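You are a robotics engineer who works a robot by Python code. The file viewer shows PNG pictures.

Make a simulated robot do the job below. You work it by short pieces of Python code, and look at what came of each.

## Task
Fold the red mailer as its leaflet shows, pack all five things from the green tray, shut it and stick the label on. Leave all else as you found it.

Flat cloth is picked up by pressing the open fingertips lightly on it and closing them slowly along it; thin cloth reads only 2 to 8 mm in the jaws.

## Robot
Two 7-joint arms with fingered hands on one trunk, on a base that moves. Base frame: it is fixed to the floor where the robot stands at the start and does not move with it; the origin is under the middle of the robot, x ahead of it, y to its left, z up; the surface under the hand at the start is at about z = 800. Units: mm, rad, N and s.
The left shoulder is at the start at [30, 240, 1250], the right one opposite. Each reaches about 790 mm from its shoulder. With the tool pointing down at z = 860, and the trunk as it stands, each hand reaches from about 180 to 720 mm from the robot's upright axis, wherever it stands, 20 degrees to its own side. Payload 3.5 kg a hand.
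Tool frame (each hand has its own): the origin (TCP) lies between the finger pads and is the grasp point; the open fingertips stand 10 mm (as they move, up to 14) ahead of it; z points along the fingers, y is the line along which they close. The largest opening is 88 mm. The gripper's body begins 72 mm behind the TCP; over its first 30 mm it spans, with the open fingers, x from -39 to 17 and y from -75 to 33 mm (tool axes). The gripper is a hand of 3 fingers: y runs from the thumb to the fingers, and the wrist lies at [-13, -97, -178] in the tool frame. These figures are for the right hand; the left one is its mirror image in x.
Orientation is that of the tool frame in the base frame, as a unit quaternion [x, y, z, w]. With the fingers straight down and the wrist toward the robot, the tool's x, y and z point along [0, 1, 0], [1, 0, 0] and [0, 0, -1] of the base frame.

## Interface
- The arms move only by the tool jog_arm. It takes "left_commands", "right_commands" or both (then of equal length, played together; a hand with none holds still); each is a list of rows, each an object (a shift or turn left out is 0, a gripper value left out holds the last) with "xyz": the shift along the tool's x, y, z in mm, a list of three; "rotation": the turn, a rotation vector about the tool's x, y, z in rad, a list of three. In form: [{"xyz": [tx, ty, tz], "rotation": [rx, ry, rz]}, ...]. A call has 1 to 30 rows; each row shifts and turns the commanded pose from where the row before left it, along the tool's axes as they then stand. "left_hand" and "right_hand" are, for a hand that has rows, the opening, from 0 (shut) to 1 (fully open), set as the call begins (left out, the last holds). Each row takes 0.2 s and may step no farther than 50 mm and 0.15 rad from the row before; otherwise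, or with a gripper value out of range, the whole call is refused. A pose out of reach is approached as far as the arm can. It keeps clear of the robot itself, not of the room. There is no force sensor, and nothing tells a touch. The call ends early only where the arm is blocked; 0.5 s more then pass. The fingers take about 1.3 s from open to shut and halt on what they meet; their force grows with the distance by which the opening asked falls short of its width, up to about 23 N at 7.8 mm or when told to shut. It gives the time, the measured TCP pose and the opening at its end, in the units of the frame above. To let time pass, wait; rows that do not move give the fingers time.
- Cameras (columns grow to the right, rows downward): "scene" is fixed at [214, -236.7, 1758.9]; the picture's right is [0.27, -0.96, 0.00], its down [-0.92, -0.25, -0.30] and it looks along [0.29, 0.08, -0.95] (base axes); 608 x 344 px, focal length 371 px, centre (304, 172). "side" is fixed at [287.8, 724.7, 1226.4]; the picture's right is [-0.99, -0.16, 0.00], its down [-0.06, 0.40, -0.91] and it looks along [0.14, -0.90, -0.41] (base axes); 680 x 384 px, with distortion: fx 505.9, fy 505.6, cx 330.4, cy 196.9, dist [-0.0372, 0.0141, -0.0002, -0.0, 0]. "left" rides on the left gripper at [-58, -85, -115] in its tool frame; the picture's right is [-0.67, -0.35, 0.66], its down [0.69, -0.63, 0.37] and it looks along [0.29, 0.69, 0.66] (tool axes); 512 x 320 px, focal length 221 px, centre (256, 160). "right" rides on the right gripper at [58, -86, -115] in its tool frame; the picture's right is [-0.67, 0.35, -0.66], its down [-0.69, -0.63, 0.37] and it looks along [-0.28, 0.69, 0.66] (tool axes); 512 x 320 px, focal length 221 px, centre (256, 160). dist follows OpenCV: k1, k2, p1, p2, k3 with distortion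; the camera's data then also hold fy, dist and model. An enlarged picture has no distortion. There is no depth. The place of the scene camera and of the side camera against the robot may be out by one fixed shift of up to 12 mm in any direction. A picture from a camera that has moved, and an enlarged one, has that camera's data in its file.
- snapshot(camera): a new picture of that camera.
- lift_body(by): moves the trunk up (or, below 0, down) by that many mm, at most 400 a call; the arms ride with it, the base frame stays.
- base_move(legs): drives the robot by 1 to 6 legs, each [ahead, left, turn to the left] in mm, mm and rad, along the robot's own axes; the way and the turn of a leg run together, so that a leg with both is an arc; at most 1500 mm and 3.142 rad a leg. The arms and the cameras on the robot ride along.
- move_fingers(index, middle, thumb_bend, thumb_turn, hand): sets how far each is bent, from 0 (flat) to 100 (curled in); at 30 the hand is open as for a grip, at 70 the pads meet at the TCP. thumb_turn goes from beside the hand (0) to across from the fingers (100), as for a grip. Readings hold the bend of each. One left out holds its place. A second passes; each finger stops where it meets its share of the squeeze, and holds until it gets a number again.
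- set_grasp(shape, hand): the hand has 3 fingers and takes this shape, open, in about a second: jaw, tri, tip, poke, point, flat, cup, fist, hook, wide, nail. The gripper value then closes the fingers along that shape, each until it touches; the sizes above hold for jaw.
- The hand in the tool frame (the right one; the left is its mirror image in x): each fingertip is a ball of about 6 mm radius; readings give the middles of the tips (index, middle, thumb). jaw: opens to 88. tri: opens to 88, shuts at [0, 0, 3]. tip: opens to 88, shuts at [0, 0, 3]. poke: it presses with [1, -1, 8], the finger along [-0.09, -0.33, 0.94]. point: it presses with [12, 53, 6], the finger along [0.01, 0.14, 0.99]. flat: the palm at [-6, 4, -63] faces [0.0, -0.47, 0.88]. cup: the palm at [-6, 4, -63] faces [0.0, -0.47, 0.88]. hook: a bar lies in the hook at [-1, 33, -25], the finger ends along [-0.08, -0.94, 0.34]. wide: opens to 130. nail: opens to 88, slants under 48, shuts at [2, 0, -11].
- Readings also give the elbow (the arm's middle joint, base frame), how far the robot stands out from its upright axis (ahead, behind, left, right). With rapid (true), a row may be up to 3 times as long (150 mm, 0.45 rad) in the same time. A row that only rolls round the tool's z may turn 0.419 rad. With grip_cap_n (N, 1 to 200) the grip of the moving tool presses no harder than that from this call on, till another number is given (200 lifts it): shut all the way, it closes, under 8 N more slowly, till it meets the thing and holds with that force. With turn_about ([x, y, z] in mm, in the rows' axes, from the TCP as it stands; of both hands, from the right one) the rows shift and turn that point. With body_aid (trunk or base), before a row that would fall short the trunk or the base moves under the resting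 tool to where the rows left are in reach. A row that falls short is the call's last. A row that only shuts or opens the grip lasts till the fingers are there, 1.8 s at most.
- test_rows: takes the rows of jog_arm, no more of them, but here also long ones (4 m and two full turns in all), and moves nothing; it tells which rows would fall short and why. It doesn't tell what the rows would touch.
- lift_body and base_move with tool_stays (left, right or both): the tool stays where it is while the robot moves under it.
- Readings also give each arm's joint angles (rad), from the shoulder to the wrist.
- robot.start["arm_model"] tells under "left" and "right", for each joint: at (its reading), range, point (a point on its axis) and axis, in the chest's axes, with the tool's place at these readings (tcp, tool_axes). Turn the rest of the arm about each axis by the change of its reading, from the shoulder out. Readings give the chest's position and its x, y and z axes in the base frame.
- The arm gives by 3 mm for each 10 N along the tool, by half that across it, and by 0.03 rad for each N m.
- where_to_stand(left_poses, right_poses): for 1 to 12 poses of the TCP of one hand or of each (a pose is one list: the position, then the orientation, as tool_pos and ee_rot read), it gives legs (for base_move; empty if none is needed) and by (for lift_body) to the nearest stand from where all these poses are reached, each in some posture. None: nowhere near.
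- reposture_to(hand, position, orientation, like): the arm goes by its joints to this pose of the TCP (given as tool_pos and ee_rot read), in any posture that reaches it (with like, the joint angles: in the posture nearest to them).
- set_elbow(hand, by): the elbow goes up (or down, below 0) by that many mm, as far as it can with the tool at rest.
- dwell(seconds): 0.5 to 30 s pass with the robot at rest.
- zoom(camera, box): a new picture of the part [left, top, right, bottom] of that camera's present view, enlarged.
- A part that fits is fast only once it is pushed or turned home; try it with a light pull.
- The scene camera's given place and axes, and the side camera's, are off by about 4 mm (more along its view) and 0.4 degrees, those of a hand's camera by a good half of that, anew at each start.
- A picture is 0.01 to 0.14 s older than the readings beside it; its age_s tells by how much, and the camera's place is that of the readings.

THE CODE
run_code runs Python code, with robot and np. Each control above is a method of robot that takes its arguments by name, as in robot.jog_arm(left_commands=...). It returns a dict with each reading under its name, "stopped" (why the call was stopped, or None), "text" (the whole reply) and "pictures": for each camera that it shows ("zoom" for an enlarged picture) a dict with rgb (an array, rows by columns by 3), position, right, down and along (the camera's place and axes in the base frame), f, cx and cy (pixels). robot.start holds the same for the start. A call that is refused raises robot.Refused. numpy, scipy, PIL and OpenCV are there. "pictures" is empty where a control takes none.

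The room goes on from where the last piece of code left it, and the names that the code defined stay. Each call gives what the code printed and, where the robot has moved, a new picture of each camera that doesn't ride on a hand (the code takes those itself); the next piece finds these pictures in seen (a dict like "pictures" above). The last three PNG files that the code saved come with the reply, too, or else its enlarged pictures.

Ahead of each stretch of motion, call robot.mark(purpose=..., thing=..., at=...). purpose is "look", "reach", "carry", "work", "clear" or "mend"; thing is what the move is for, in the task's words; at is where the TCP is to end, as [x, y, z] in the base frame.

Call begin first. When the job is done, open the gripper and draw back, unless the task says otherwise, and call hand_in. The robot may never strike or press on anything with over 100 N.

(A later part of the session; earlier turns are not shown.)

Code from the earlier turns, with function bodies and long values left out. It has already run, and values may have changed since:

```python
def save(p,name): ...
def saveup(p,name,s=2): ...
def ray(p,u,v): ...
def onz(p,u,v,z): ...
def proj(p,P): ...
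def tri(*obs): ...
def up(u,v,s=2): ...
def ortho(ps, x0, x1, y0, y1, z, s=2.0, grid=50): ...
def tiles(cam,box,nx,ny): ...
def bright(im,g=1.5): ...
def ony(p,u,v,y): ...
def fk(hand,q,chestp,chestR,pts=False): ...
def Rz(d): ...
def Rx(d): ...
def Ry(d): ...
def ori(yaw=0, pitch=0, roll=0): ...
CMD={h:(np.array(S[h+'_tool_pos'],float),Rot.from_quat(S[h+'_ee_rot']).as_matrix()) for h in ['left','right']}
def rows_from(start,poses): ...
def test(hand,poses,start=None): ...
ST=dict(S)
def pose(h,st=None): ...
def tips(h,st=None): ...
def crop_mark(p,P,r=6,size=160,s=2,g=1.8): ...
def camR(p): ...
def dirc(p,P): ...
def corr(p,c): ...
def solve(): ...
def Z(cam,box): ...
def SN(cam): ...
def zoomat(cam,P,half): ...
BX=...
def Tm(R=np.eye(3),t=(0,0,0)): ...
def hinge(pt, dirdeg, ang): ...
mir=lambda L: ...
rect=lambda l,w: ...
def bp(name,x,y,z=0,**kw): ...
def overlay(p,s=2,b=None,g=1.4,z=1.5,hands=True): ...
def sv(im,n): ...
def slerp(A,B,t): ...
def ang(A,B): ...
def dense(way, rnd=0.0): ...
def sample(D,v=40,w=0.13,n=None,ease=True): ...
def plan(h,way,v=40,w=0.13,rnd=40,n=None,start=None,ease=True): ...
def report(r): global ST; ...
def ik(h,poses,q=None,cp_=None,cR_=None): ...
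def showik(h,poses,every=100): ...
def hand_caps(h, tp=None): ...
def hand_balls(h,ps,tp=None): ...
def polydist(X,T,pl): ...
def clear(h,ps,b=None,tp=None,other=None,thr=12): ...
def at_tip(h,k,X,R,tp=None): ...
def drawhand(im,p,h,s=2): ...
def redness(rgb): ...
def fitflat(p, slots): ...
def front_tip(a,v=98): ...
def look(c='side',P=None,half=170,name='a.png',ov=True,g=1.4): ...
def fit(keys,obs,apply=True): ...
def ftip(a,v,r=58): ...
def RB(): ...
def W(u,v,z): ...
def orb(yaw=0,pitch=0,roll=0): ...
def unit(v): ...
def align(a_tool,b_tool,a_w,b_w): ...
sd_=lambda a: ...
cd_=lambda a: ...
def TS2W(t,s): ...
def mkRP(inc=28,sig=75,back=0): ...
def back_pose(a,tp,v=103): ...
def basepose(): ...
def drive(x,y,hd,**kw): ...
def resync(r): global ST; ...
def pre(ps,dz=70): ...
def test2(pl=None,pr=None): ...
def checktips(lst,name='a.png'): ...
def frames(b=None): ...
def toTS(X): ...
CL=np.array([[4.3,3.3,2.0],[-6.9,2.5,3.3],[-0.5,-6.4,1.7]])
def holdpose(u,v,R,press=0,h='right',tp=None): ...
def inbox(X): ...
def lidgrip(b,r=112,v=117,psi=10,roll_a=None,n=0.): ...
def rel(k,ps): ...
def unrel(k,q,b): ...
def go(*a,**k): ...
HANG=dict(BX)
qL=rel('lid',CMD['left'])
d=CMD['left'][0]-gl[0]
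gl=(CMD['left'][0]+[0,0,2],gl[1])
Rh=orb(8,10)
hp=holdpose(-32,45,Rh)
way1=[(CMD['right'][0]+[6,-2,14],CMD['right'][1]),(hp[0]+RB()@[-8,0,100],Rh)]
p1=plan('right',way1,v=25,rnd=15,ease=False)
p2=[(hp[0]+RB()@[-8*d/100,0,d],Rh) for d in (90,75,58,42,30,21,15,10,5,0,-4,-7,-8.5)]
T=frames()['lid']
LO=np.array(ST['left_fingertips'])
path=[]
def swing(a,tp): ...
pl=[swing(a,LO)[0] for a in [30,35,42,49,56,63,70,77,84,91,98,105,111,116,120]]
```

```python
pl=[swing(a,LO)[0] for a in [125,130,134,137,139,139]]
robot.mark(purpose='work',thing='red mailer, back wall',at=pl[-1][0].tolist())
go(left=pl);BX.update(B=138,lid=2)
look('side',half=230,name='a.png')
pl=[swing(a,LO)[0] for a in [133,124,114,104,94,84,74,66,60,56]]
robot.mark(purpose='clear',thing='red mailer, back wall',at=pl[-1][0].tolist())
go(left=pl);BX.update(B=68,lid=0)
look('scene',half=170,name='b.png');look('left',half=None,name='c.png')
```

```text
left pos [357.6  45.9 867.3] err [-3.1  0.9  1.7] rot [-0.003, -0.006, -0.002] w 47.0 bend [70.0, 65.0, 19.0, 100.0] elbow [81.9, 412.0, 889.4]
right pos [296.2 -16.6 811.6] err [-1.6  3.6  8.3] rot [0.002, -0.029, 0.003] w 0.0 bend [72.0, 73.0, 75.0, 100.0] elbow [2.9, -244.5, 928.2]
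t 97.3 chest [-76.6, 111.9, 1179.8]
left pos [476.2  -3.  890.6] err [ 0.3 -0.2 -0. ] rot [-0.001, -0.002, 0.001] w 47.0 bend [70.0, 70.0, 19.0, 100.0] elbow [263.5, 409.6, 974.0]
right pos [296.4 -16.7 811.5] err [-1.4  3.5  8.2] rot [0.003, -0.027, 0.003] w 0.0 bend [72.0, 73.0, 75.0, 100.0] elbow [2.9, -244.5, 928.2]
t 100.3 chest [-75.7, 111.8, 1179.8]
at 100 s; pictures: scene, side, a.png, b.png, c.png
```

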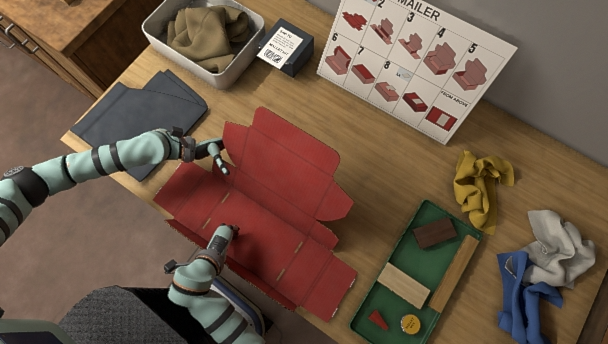

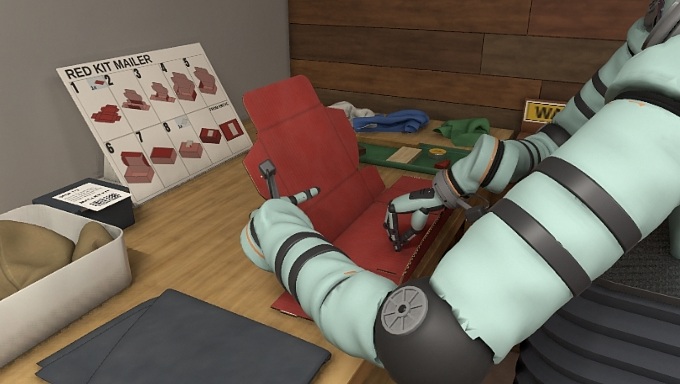

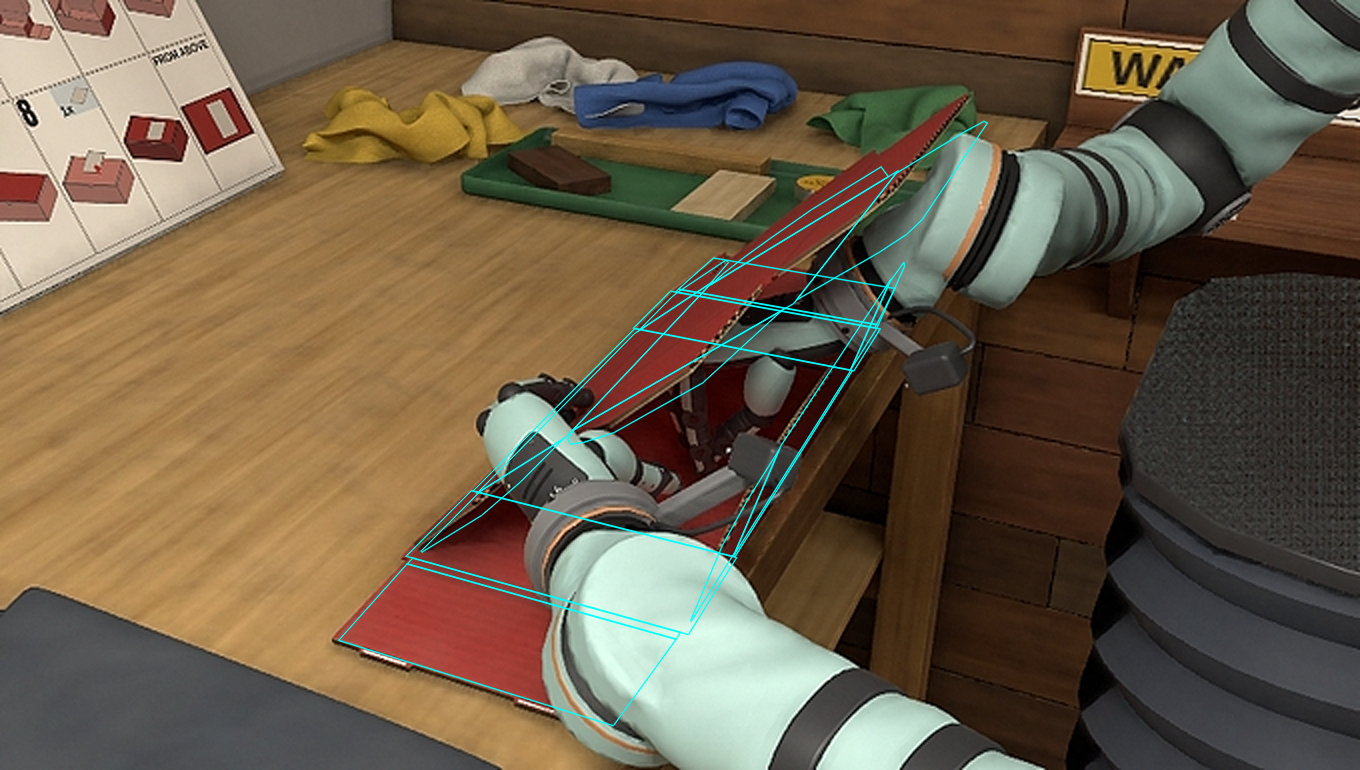

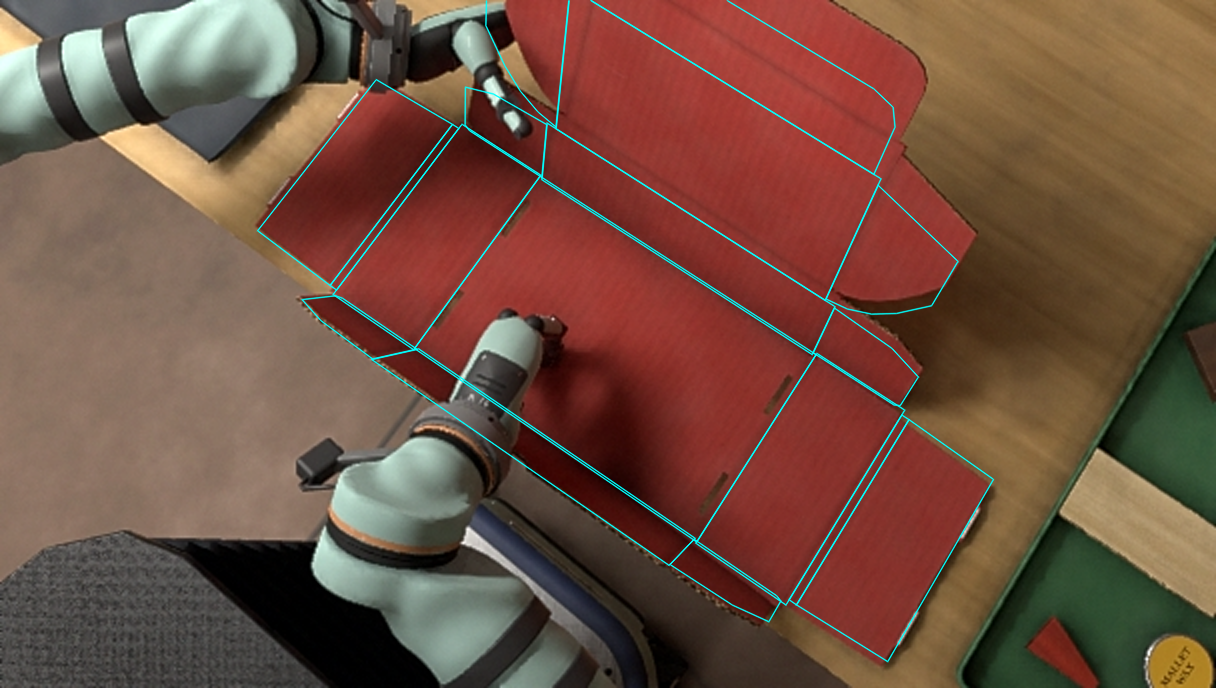

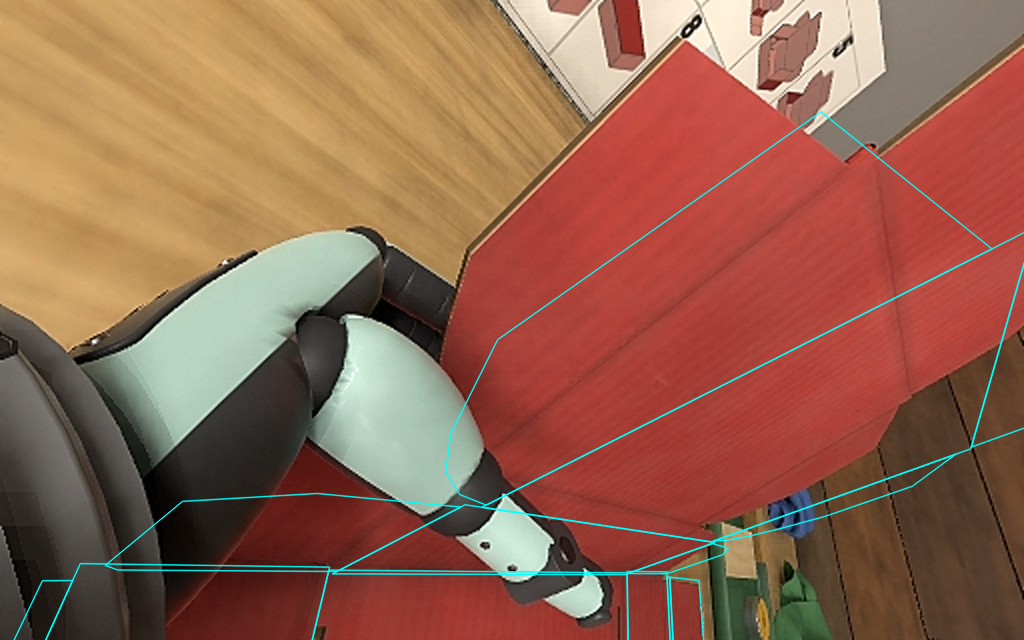

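```python
pl=[swing(a,LO)[0] for a in [51,46,42,40]]
go(left=pl);BX.update(B=50,lid=0)
look('scene',half=170,name='b.png');look('left',half=None,name='c.png');look('side',half=230,name='a.png')
```

```text
left pos [498.1 -12.4 873.1] err [-0.6 -1.6 -0.3] rot [-0.003, -0.001, -0.004] w 47.0 bend [70.0, 70.0, 18.0, 100.0] elbow [284.6, 390.2, 991.1]
right pos [296.4 -16.7 811.5] err [-1.4  3.5  8.2] rot [0.003, -0.027, 0.003] w 0.0 bend [72.0, 73.0, 75.0, 100.0] elbow [2.9, -244.5, 928.2]
t 101.7 chest [-76.2, 112.1, 1178.6]
at 102 s; pictures: scene, side, b.png, c.png, a.png
```

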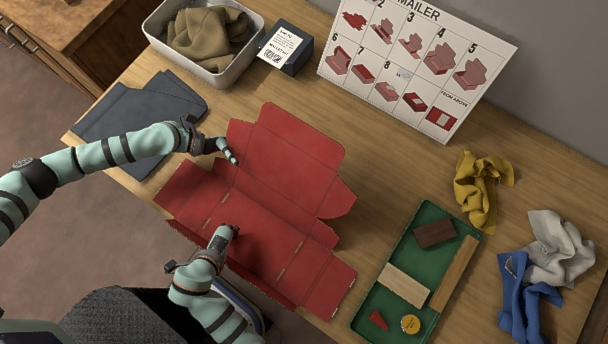

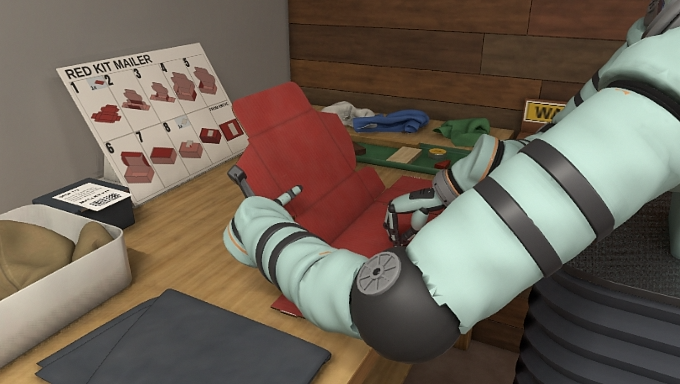

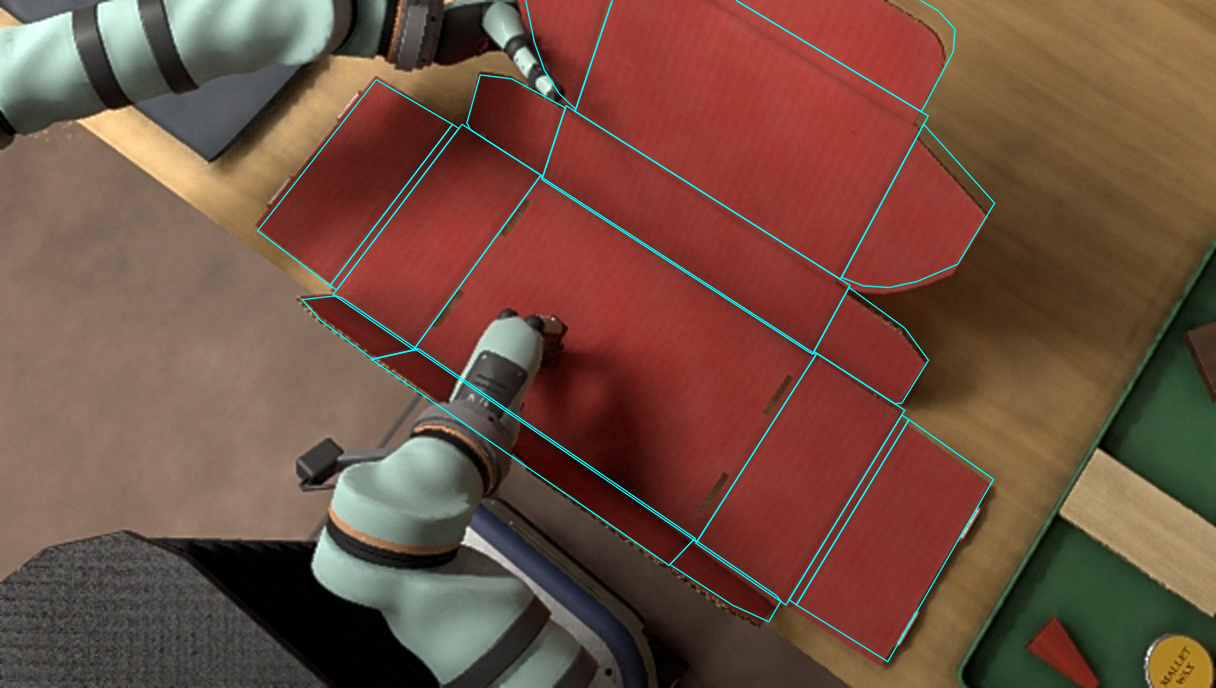

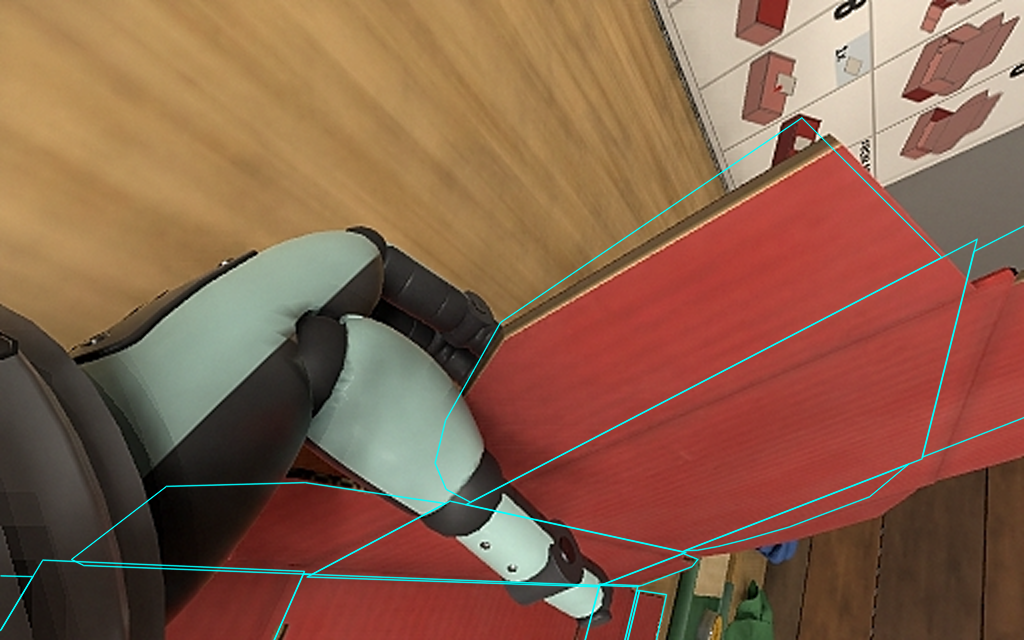

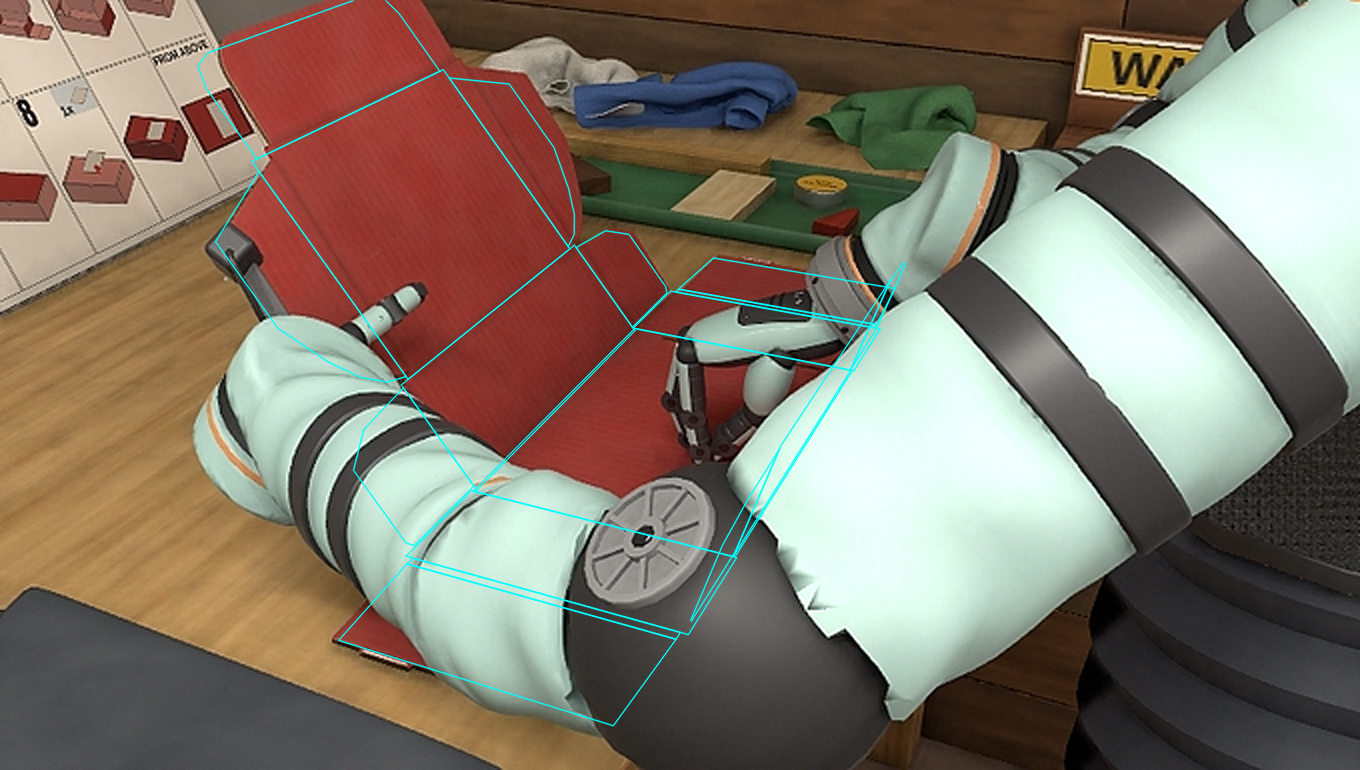

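```python
BX.update(B=52,lid=1.5,F=73)
def swing2(a,tp,lid=None):
    r=np.interp(a,[40,100,166],[108,99,90]);v=np.interp(a,[40,100,125,166],[114,119,121,116])
    psi=np.interp(a,[40,90,110,140,166],[6,-8,-8,-2,0]);ka=np.interp(a,[40,85,105,140,166],[90,88,70,30,13])
    b={'B':a,'lid':np.interp(a,[52,130,150,166],[1.5,3,3,-2]) if lid is None else lid}
    T=frames({**BX,**b})['lid'];P=(T@np.array([r-73,v,0,1]))[:3]
    z=np.array([0,-sd_(ka),cd_(ka)]);y=np.array([0,-cd_(ka),-sd_(ka)])
    R=T[:3,:3]@Rz(psi)@np.array([np.cross(y,z),y,z]).T
    m=np.mean(tp[:2],0);P=P-R@m
    n=max(T[:3,2]@(P+R@np.array(t)-T[:3,3]) for t in tp[:2])
    return (P-T[:3,2]*(n+7.0),R),b
LO=np.array(ST['left_fingertips']);print(LO)
Rs=orb(48,6);hs=holdpose(0,-232,Rs)
path=[]
for a in [42,55,70,85,100,110,120,130,140,150,160,166]:
    q,b=swing2(a,LO);path.append(q);b['F']=min(73,np.interp(a,[154,166],[73,48]))
    print(a,clear('left',q,b,LO,thr=12),'wz',round((q[0]+q[1]@[13,-97,-178])[2]),'|',clear('right',hs,b,CL,thr=12))
pr=plan('right',[(CMD['right'][0]+RB()@[8,-10,70],CMD['right'][1]),(hs[0]+[0,0,75],Rs),(hs[0]+[0,0,6],Rs)],v=40,rnd=45)
print([clear('right',q,tp=CL,thr=10) for q in pr]);print(test2(path,pr))
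print([(np.round(q,2).tolist(),e.round()) for q,e,w,_ in ik('left',path)[3::3]])
```

```text
[[ -5.4   5.1   3.3]
 [  8.8   4.3   3.4]
 [  8.5 -55.7  -2.1]]
42 lid:mid3 -0.6; flL:mid3 -0.7 wz 923 | iR:mid3 -0.2; table:mid3 2.8
55 lid:mid3 -0.2; flL:mid3 -0.7 wz 925 | iR:mid3 -0.2; table:mid3 2.8
70 lid:mid3 0.8; flL:mid3 -0.7 wz 924 | iR:mid3 -0.2; table:mid3 2.8
85 lid:idx3 1.5; flL:mid3 -0.7 wz 917 | iR:mid3 -0.2; table:mid3 2.8
100 lid:idx3 2.1; flL:mid3 -0.7 wz 906 | iR:mid3 -0.2; table:mid3 2.8
110 lid:idx3 2.6; flL:mid3 -0.7 wz 907 | iR:mid3 -0.2; table:mid3 2.8
120 B:mid3 11.1; lid:idx3 3.3; flL:mid3 -0.7 wz 912 | iR:mid3 -0.2; table:mid3 2.8
130 B:mid3 9.7; lid:idx3 3.2; flL:mid3 -0.7; eBL:mid3 11.6 wz 927 | iR:mid3 -0.2; table:mid3 2.8
140 B:mid3 8.4; lid:idx3 2.3; flL:mid3 -0.7; eBL:mid3 10.3 wz 948 | iR:mid3 -0.2; table:mid3 2.8
150 B:mid3 7.2; lid:idx3 1.5; flL:mid3 -0.7; eBL:mid3 9.1 wz 962 | iR:mid3 -0.2; table:mid3 2.8
160 B:mid3 5.8; lid:idx3 0.8; flL:mid3 -0.7; eBL:mid3 8.0 wz 971 | iR:mid3 -0.2; table:mid3 2.8
166 B:mid3 5.1; lid:idx3 0.4; flL:mid3 -0.7; eBL:mid3 7.4; oL:th3 11.5 wz 975 | iR:mid3 -0.2; table:mid3 2.8
['', '', '', '', '', '', '', '', '', '', 'iR:mid3 5.8; table:mid3 8.8']
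every row is in reach
[([0.33, 0.57, -0.38, 1.63, 1.93, -0.54, 0.47], array([197., 418., 927.])), ([0.46, 0.52, -0.3, 1.37, 2.44, -1.36, -0.15], array([226., 388., 936.])), ([0.57, 0.57, -0.43, 1.46, 2.24, -1.6, -0.34], array([255., 382., 957.]))]
at 102 s; pictures: scene, side
```

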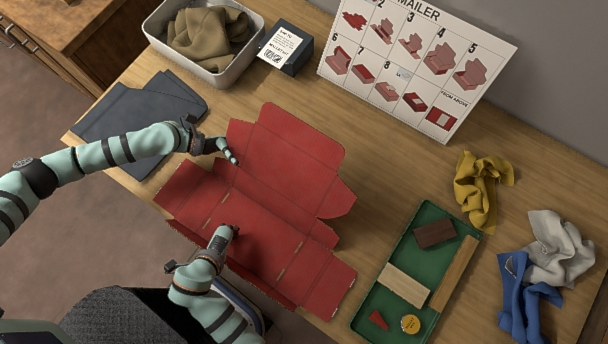

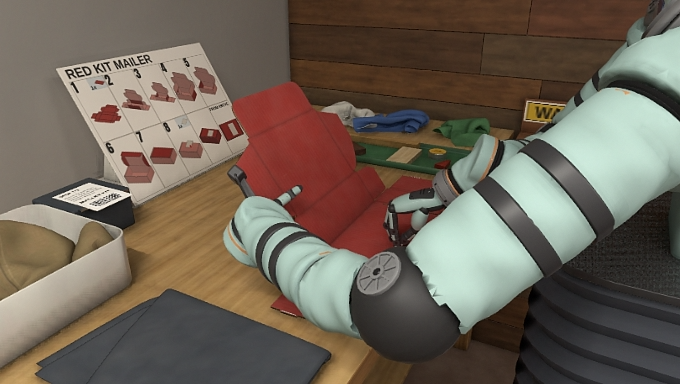

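```python
pr2=pr+[(hs[0]+[0,0,d],Rs) for d in (1,-3,-6.5)]
robot.mark(purpose='reach',thing='red mailer, right side flap',at=hs[0].tolist())
go(right=pr2,quiet=True)
def arc(f,a0,a1,step=8,wmax=.145):
    n=int(abs(a1-a0)/1.0)+1;D=[f(a) for a in np.linspace(a0,a1,n)]
    return D
def run_arc(h,D,v=14,w=.14): return sample([CMD[h]]+D,v,w)
pl=run_arc('left',arc(lambda a:swing2(a,LO)[0],44,128));print(len(pl))
robot.mark(purpose='work',thing='red mailer, back wall',at=pl[-1][0].tolist())
go(left=pl);BX.update(B=128,lid=3)
look('scene',half=170,name='b.png');look('side',half=230,name='a.png')
```

```text
15
left pos [371.6  39.1 882. ] err [ 0.2 -2.8  0.4] rot [-0.003, -0.005, 0.002] w 47.7 bend [70.0, 70.0, 18.0, 100.0] elbow [239.0, 377.8, 945.7]
right pos [ 246.1 -293.3  810.8] err [1.  0.7 5.3] rot [0.001, -0.02, 0.002] w 0.0 bend [72.0, 72.0, 75.0, 100.0] elbow [-100.4, -425.5, 1108.0]
t 108.1 chest [-76.0, 110.1, 1180.1]
at 108 s; pictures: scene, side, b.png, a.png
```

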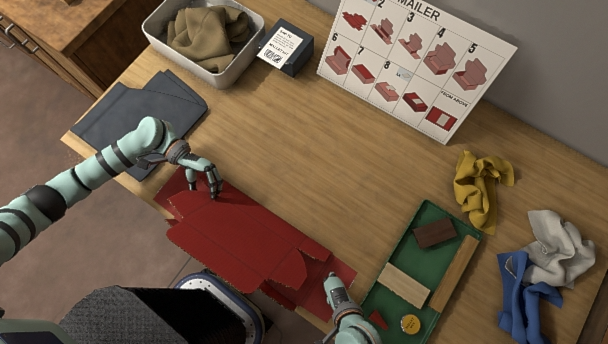

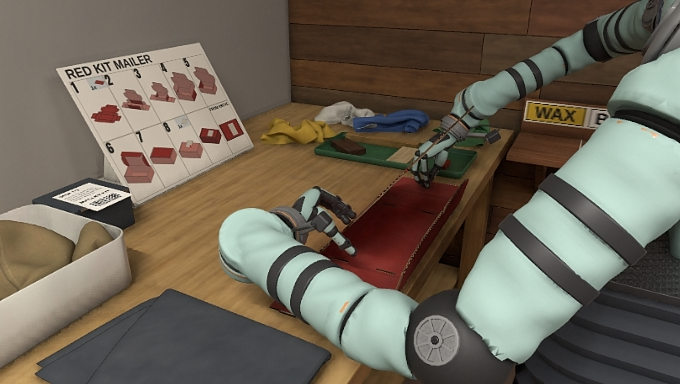

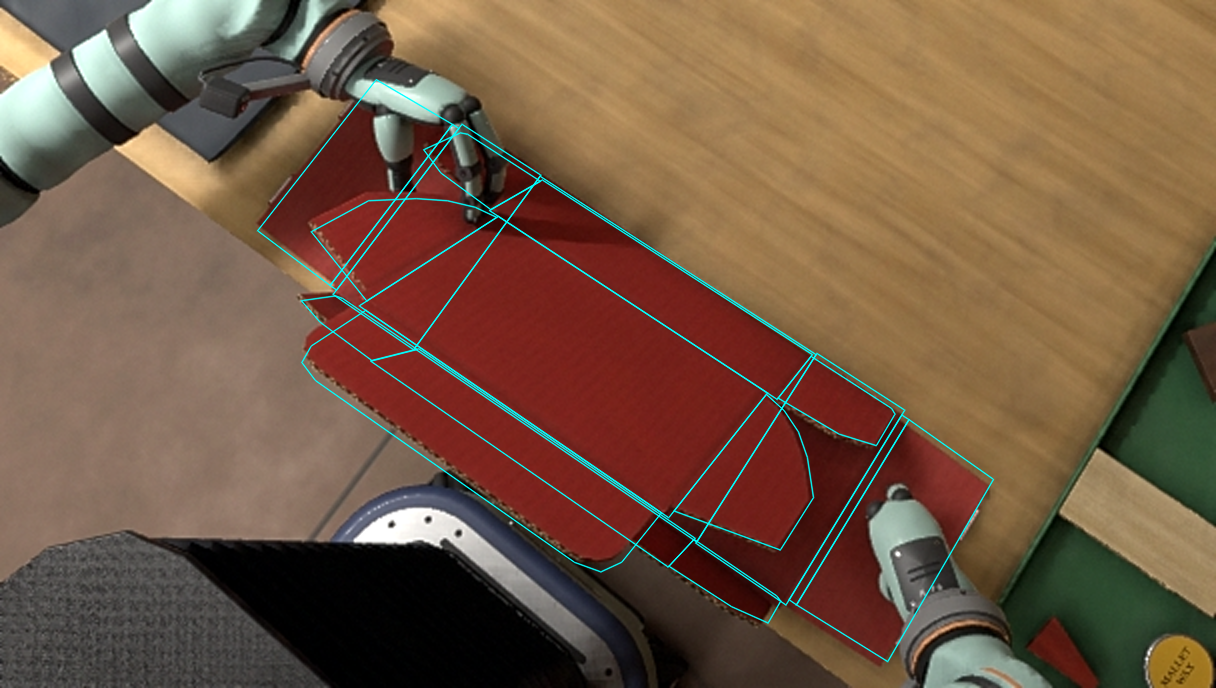

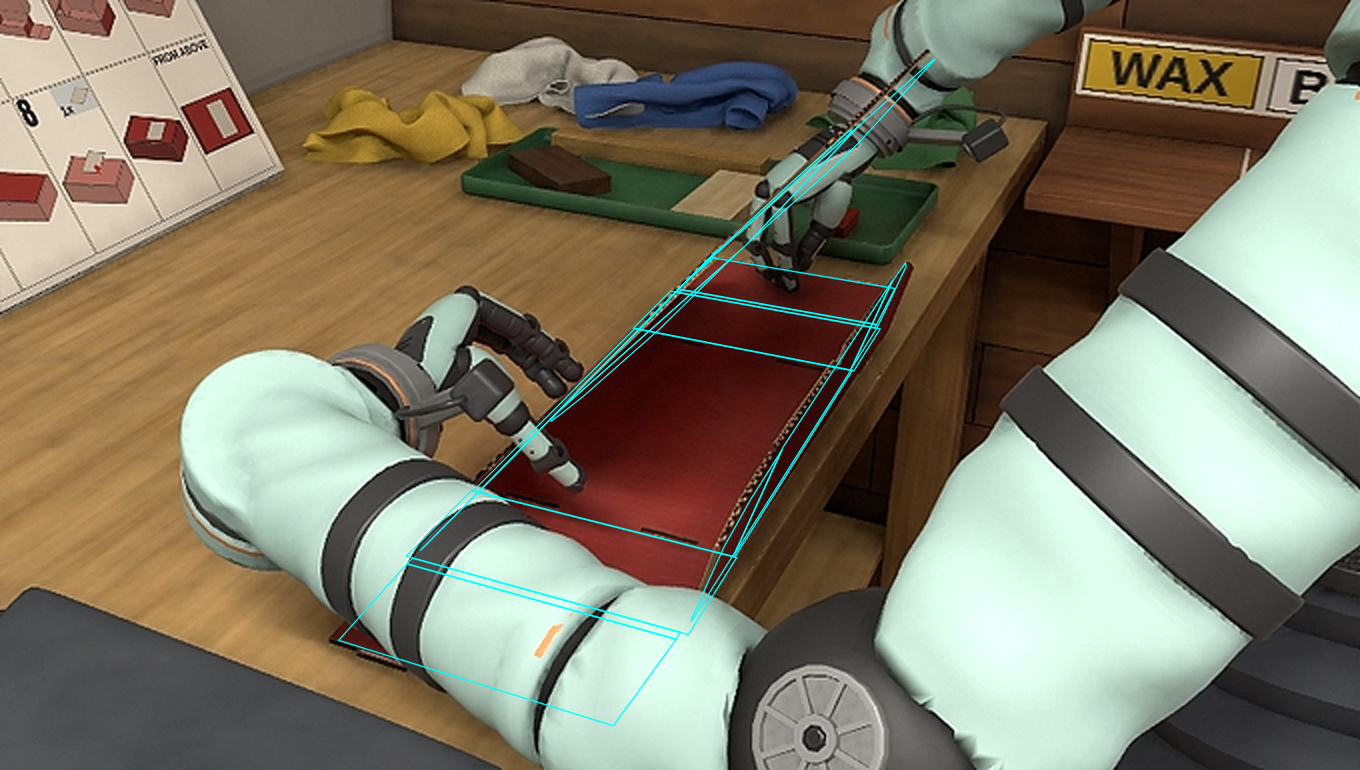

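```python
pl=run_arc('left',arc(lambda a:swing2(a,LO)[0],129,166),v=9)+[swing2(166,LO)[0]];print(len(pl))
robot.mark(purpose='work',thing='red mailer, back wall',at=pl[-1][0].tolist())
go(left=pl);BX.update(B=166,lid=-2,F=50)
look('scene',half=170,name='b.png');look('side',half=150,name='a.png');look('right',half=None,name='c.png')
```

```text
9
left pos [343.4  42.7 847.7] err [ 2.3 -3.5 14.4] rot [-0.014, -0.011, 0.0] w 45.0 bend [71.0, 73.0, 18.0, 100.0] elbow [257.5, 377.8, 957.9]
right pos [ 245.9 -293.4  810.8] err [0.8 0.6 5.3] rot [0.0, -0.026, 0.002] w 0.0 bend [72.0, 72.0, 76.0, 100.0] elbow [-101.0, -426.8, 1104.9]
t 110.3 chest [-79.3, 110.0, 1179.1]
at 112 s; pictures: scene, side, b.png, a.png, c.png
```

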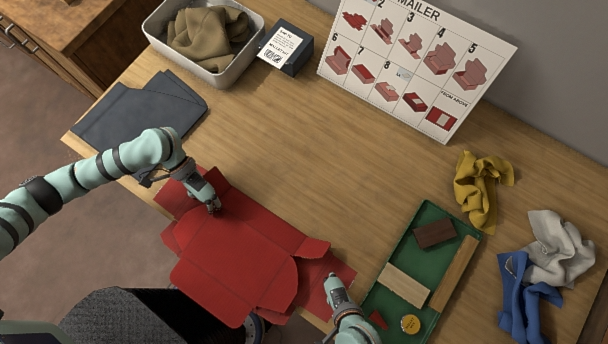

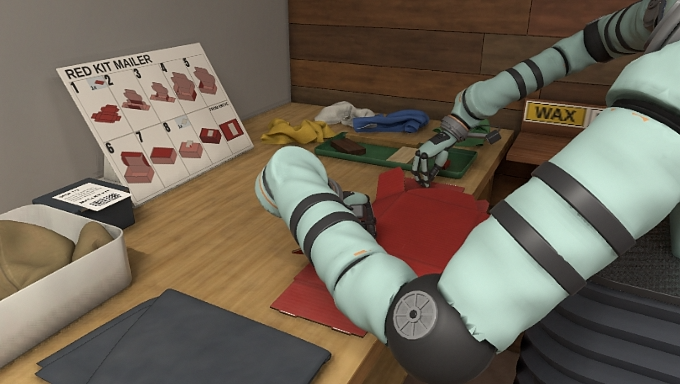

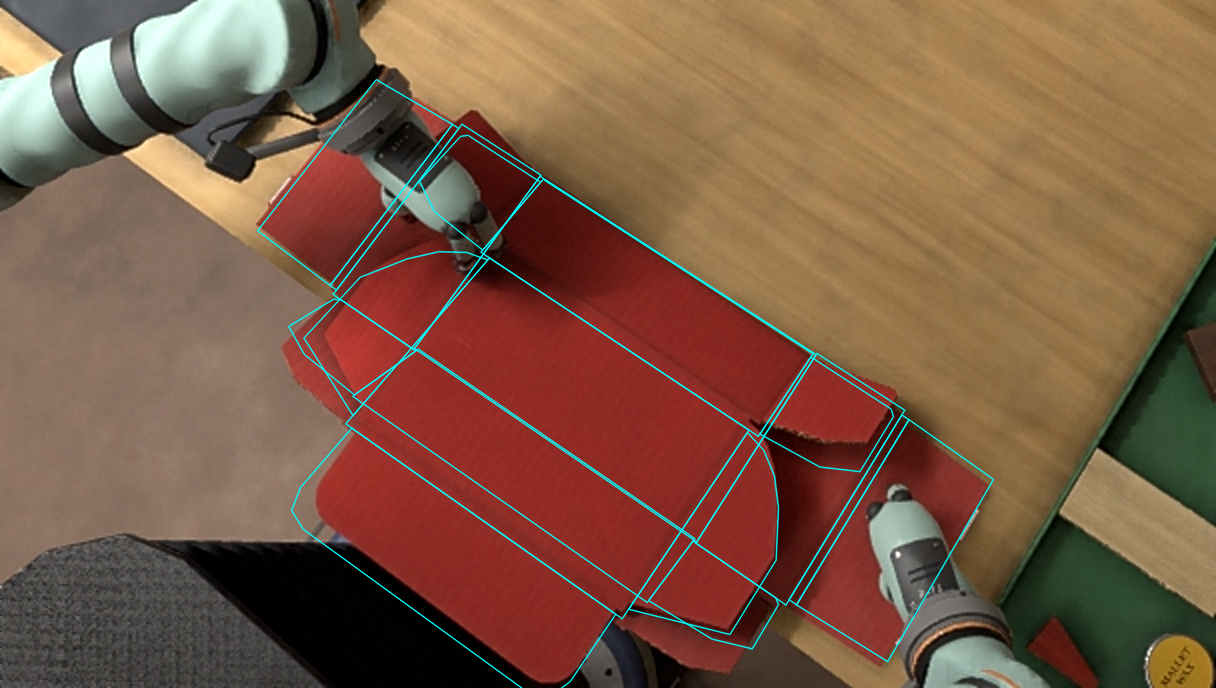

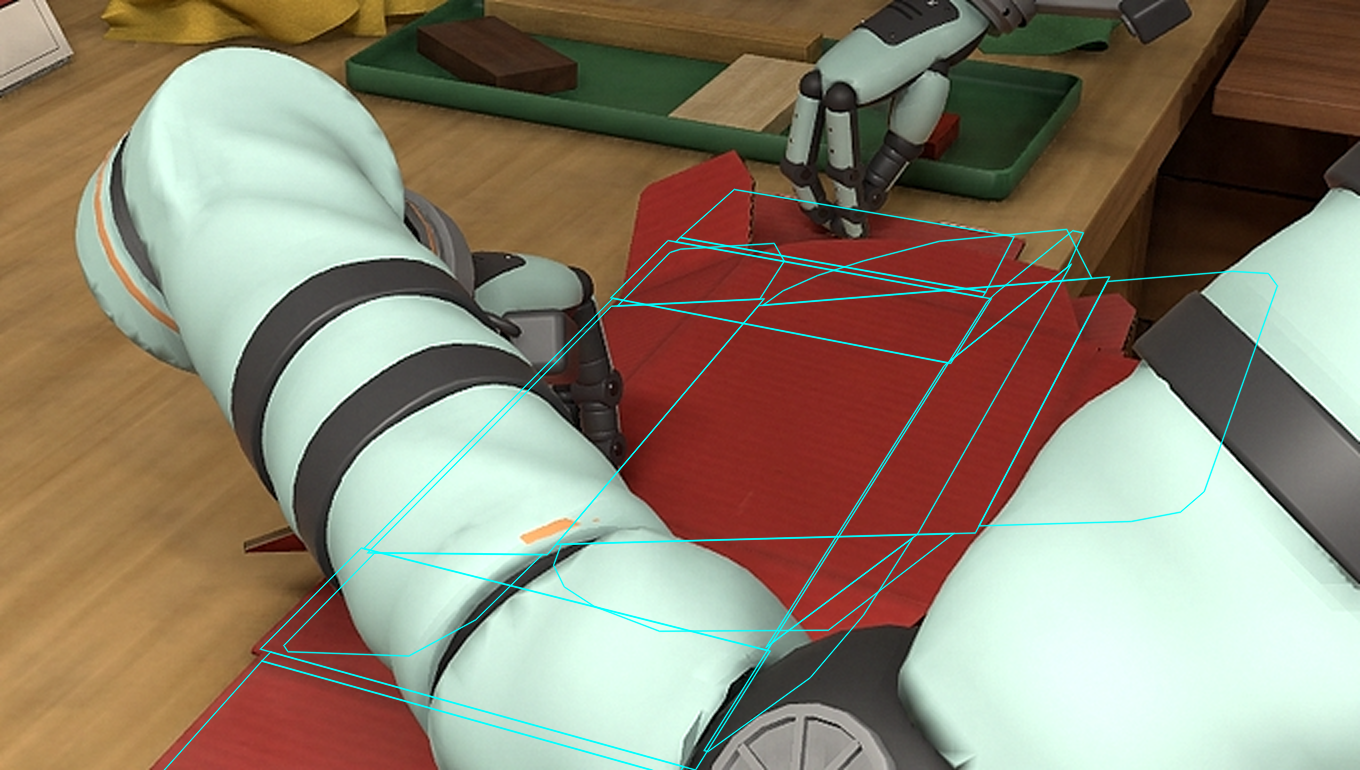

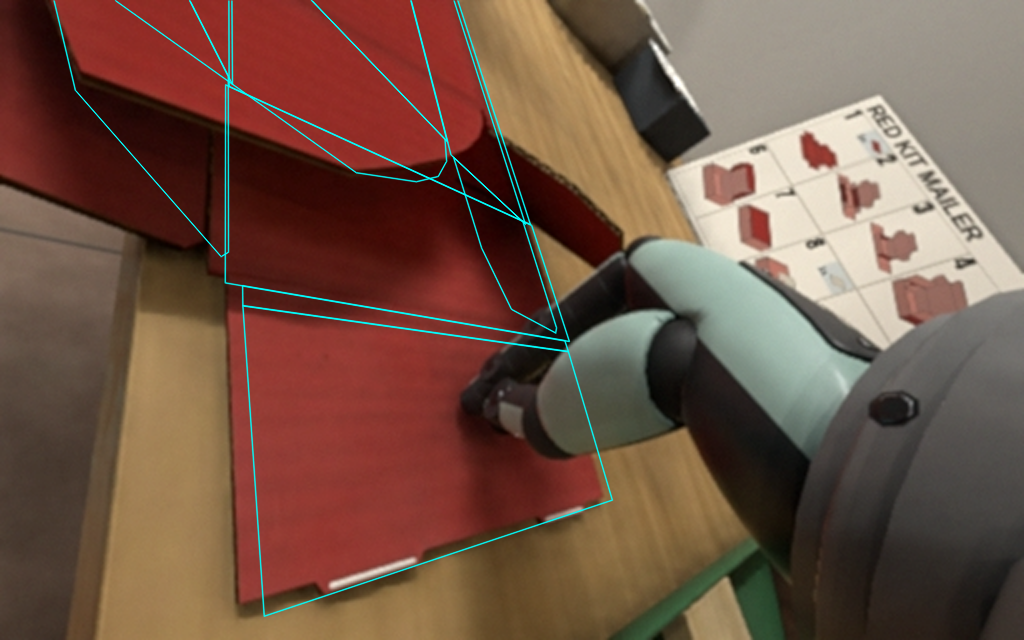

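```python
keep=dict(BX);BX.update(B=150,lid=25,eBR=-30,eBL=-30,F=35)
fit(['B','lid','eBR','eBL','F'],[('b','eBR',(72,54),(869,442)),('b','eBR',(47,67),(826,441)),('b','eBR',(72,7),(897,392)),('b','eBL',(72,-7),(470,111)),('a','eBR',(72,54),(737,151)),('a','eBR',(72,7),(641,190)),
('b','flL',(63,-120),(324,335)),('b','flR',(63,120),(727,628)),('b','lid',(150,112.5),(353,424)),('b','lid',(150,-112.5),(623,617)),('b','eFR',(72,-54),(737,668)),('b','eFL',(72,54),(282,347)),('b','B',(73,-120.3),(752,424))])
MAXD=dict(BX)
pl=run_arc('left',arc(lambda a:swing2(a,LO)[0],160,64),v=16);print(len(pl))
robot.mark(purpose='clear',thing='red mailer, back wall',at=pl[-1][0].tolist())
go(left=pl);BX.update(B=70,lid=10,eBR=-10,eBL=-10,F=60)
look('scene',half=170,name='b.png');look('side',half=200,name='a.png');look('left',half=None,name='c.png')
```

```text
{'B': 152.6, 'lid': 23.2, 'eBR': -25.8, 'eBL': -27.3, 'F': 24.2} res mm [ 2.5  0.6  2.5  0.6  4.7  3.7 10.   3.5  0.1  1.7  2.1  1.9  6.9]
17
left pos [468.2   3.  896.8] err [-0.6 -1.4  0.6] rot [0.004, -0.0, 0.002] w 47.1 bend [70.0, 70.0, 22.0, 100.0] elbow [248.3, 411.6, 962.2]
right pos [ 246.1 -293.2  810.8] err [1.  0.8 5.3] rot [0.002, -0.022, -0.001] w 0.0 bend [73.0, 72.0, 75.0, 100.0] elbow [-99.2, -422.6, 1107.1]
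t 115.7 chest [-75.9, 111.2, 1180.2]
at 116 s; pictures: scene, side, b.png, a.png, c.png
```

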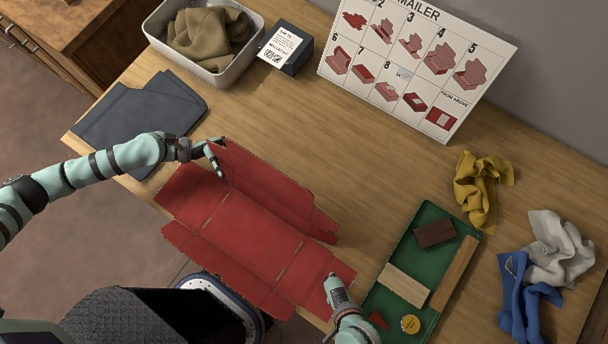

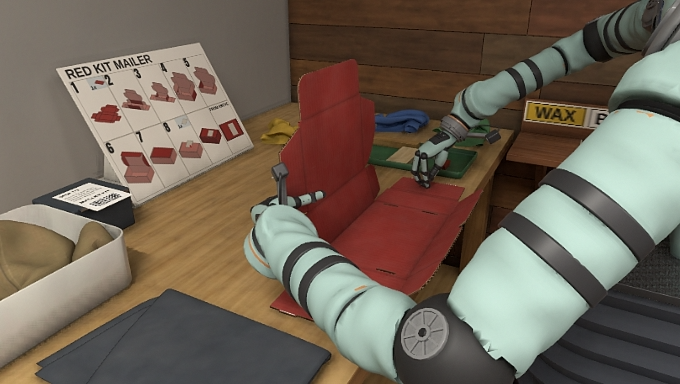

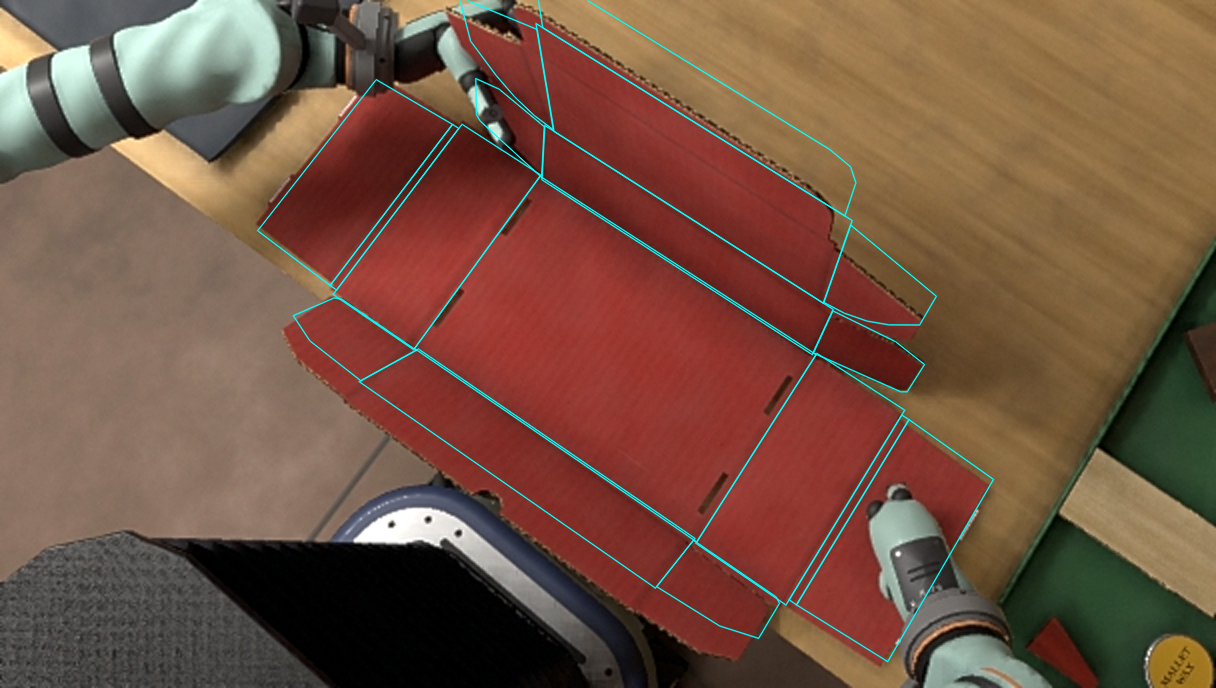

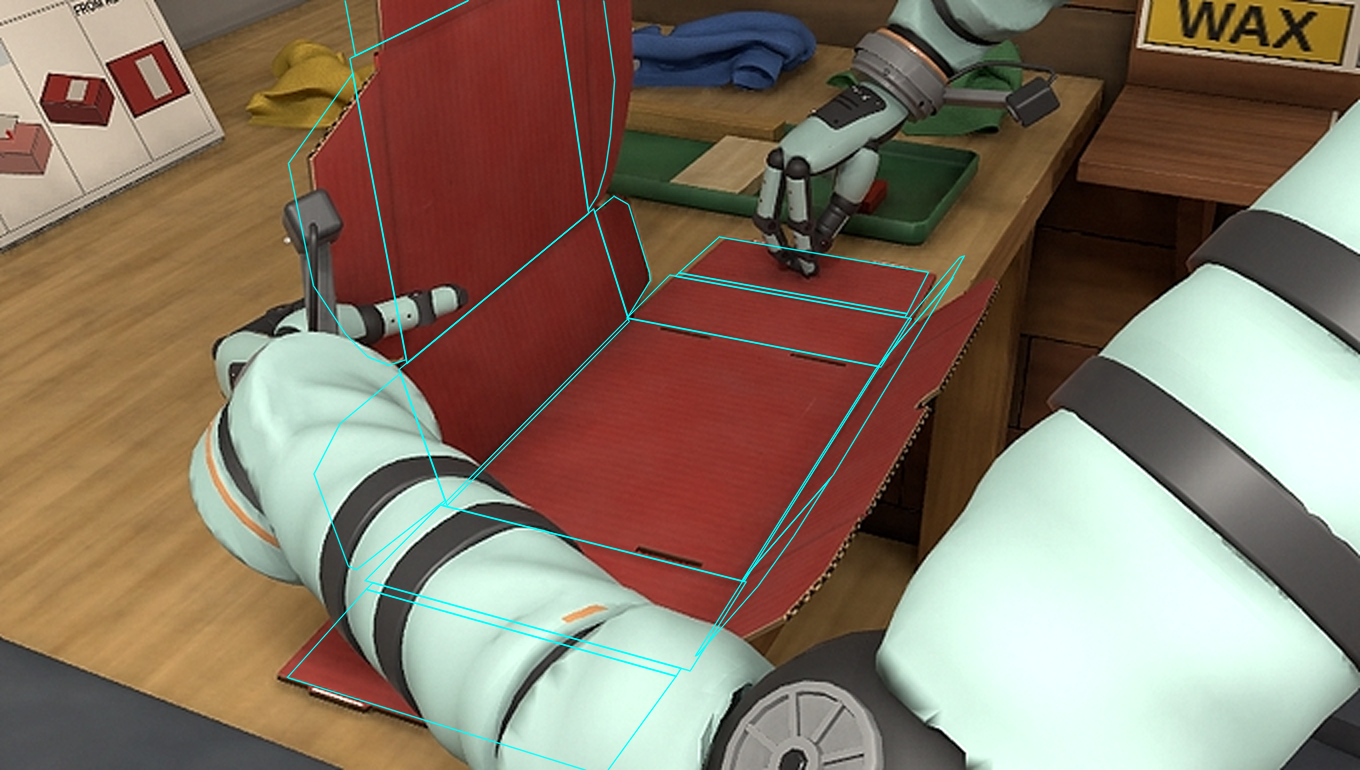

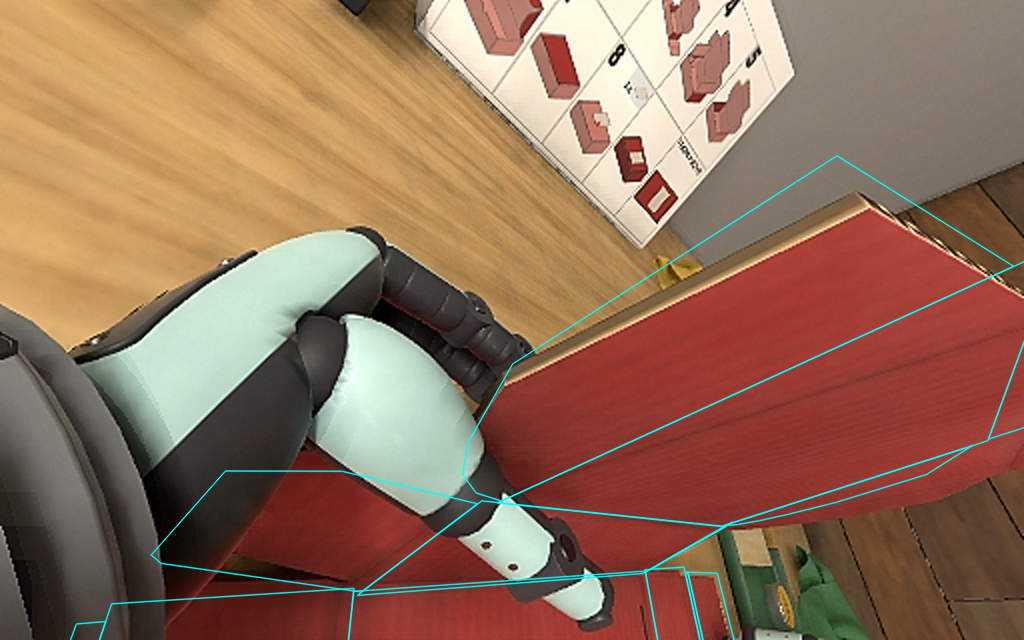

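```python
print(BX)
look('scene',name='a.png'); look('side',name='b.png')
```

```text
{'x': np.float64(314.25366094713166), 'y': np.float64(-72.48660430455132), 'th': -0.30245661972071036, 'F': 60, 'B': 70, 'lid': 10, 'tuck': 0, 'flL': 0, 'flR': 0, 'eFL': 0, 'eFR': 0, 'eBL': -10, 'eBR': -10, 'oL': 0, 'oR': 0, 'sL': 0, 'sR': 0, 'iL': 0, 'iR': 0, 'z': 0, 'rl': 0, 'pt': 0}
at 116 s; pictures: a.png, b.png
```

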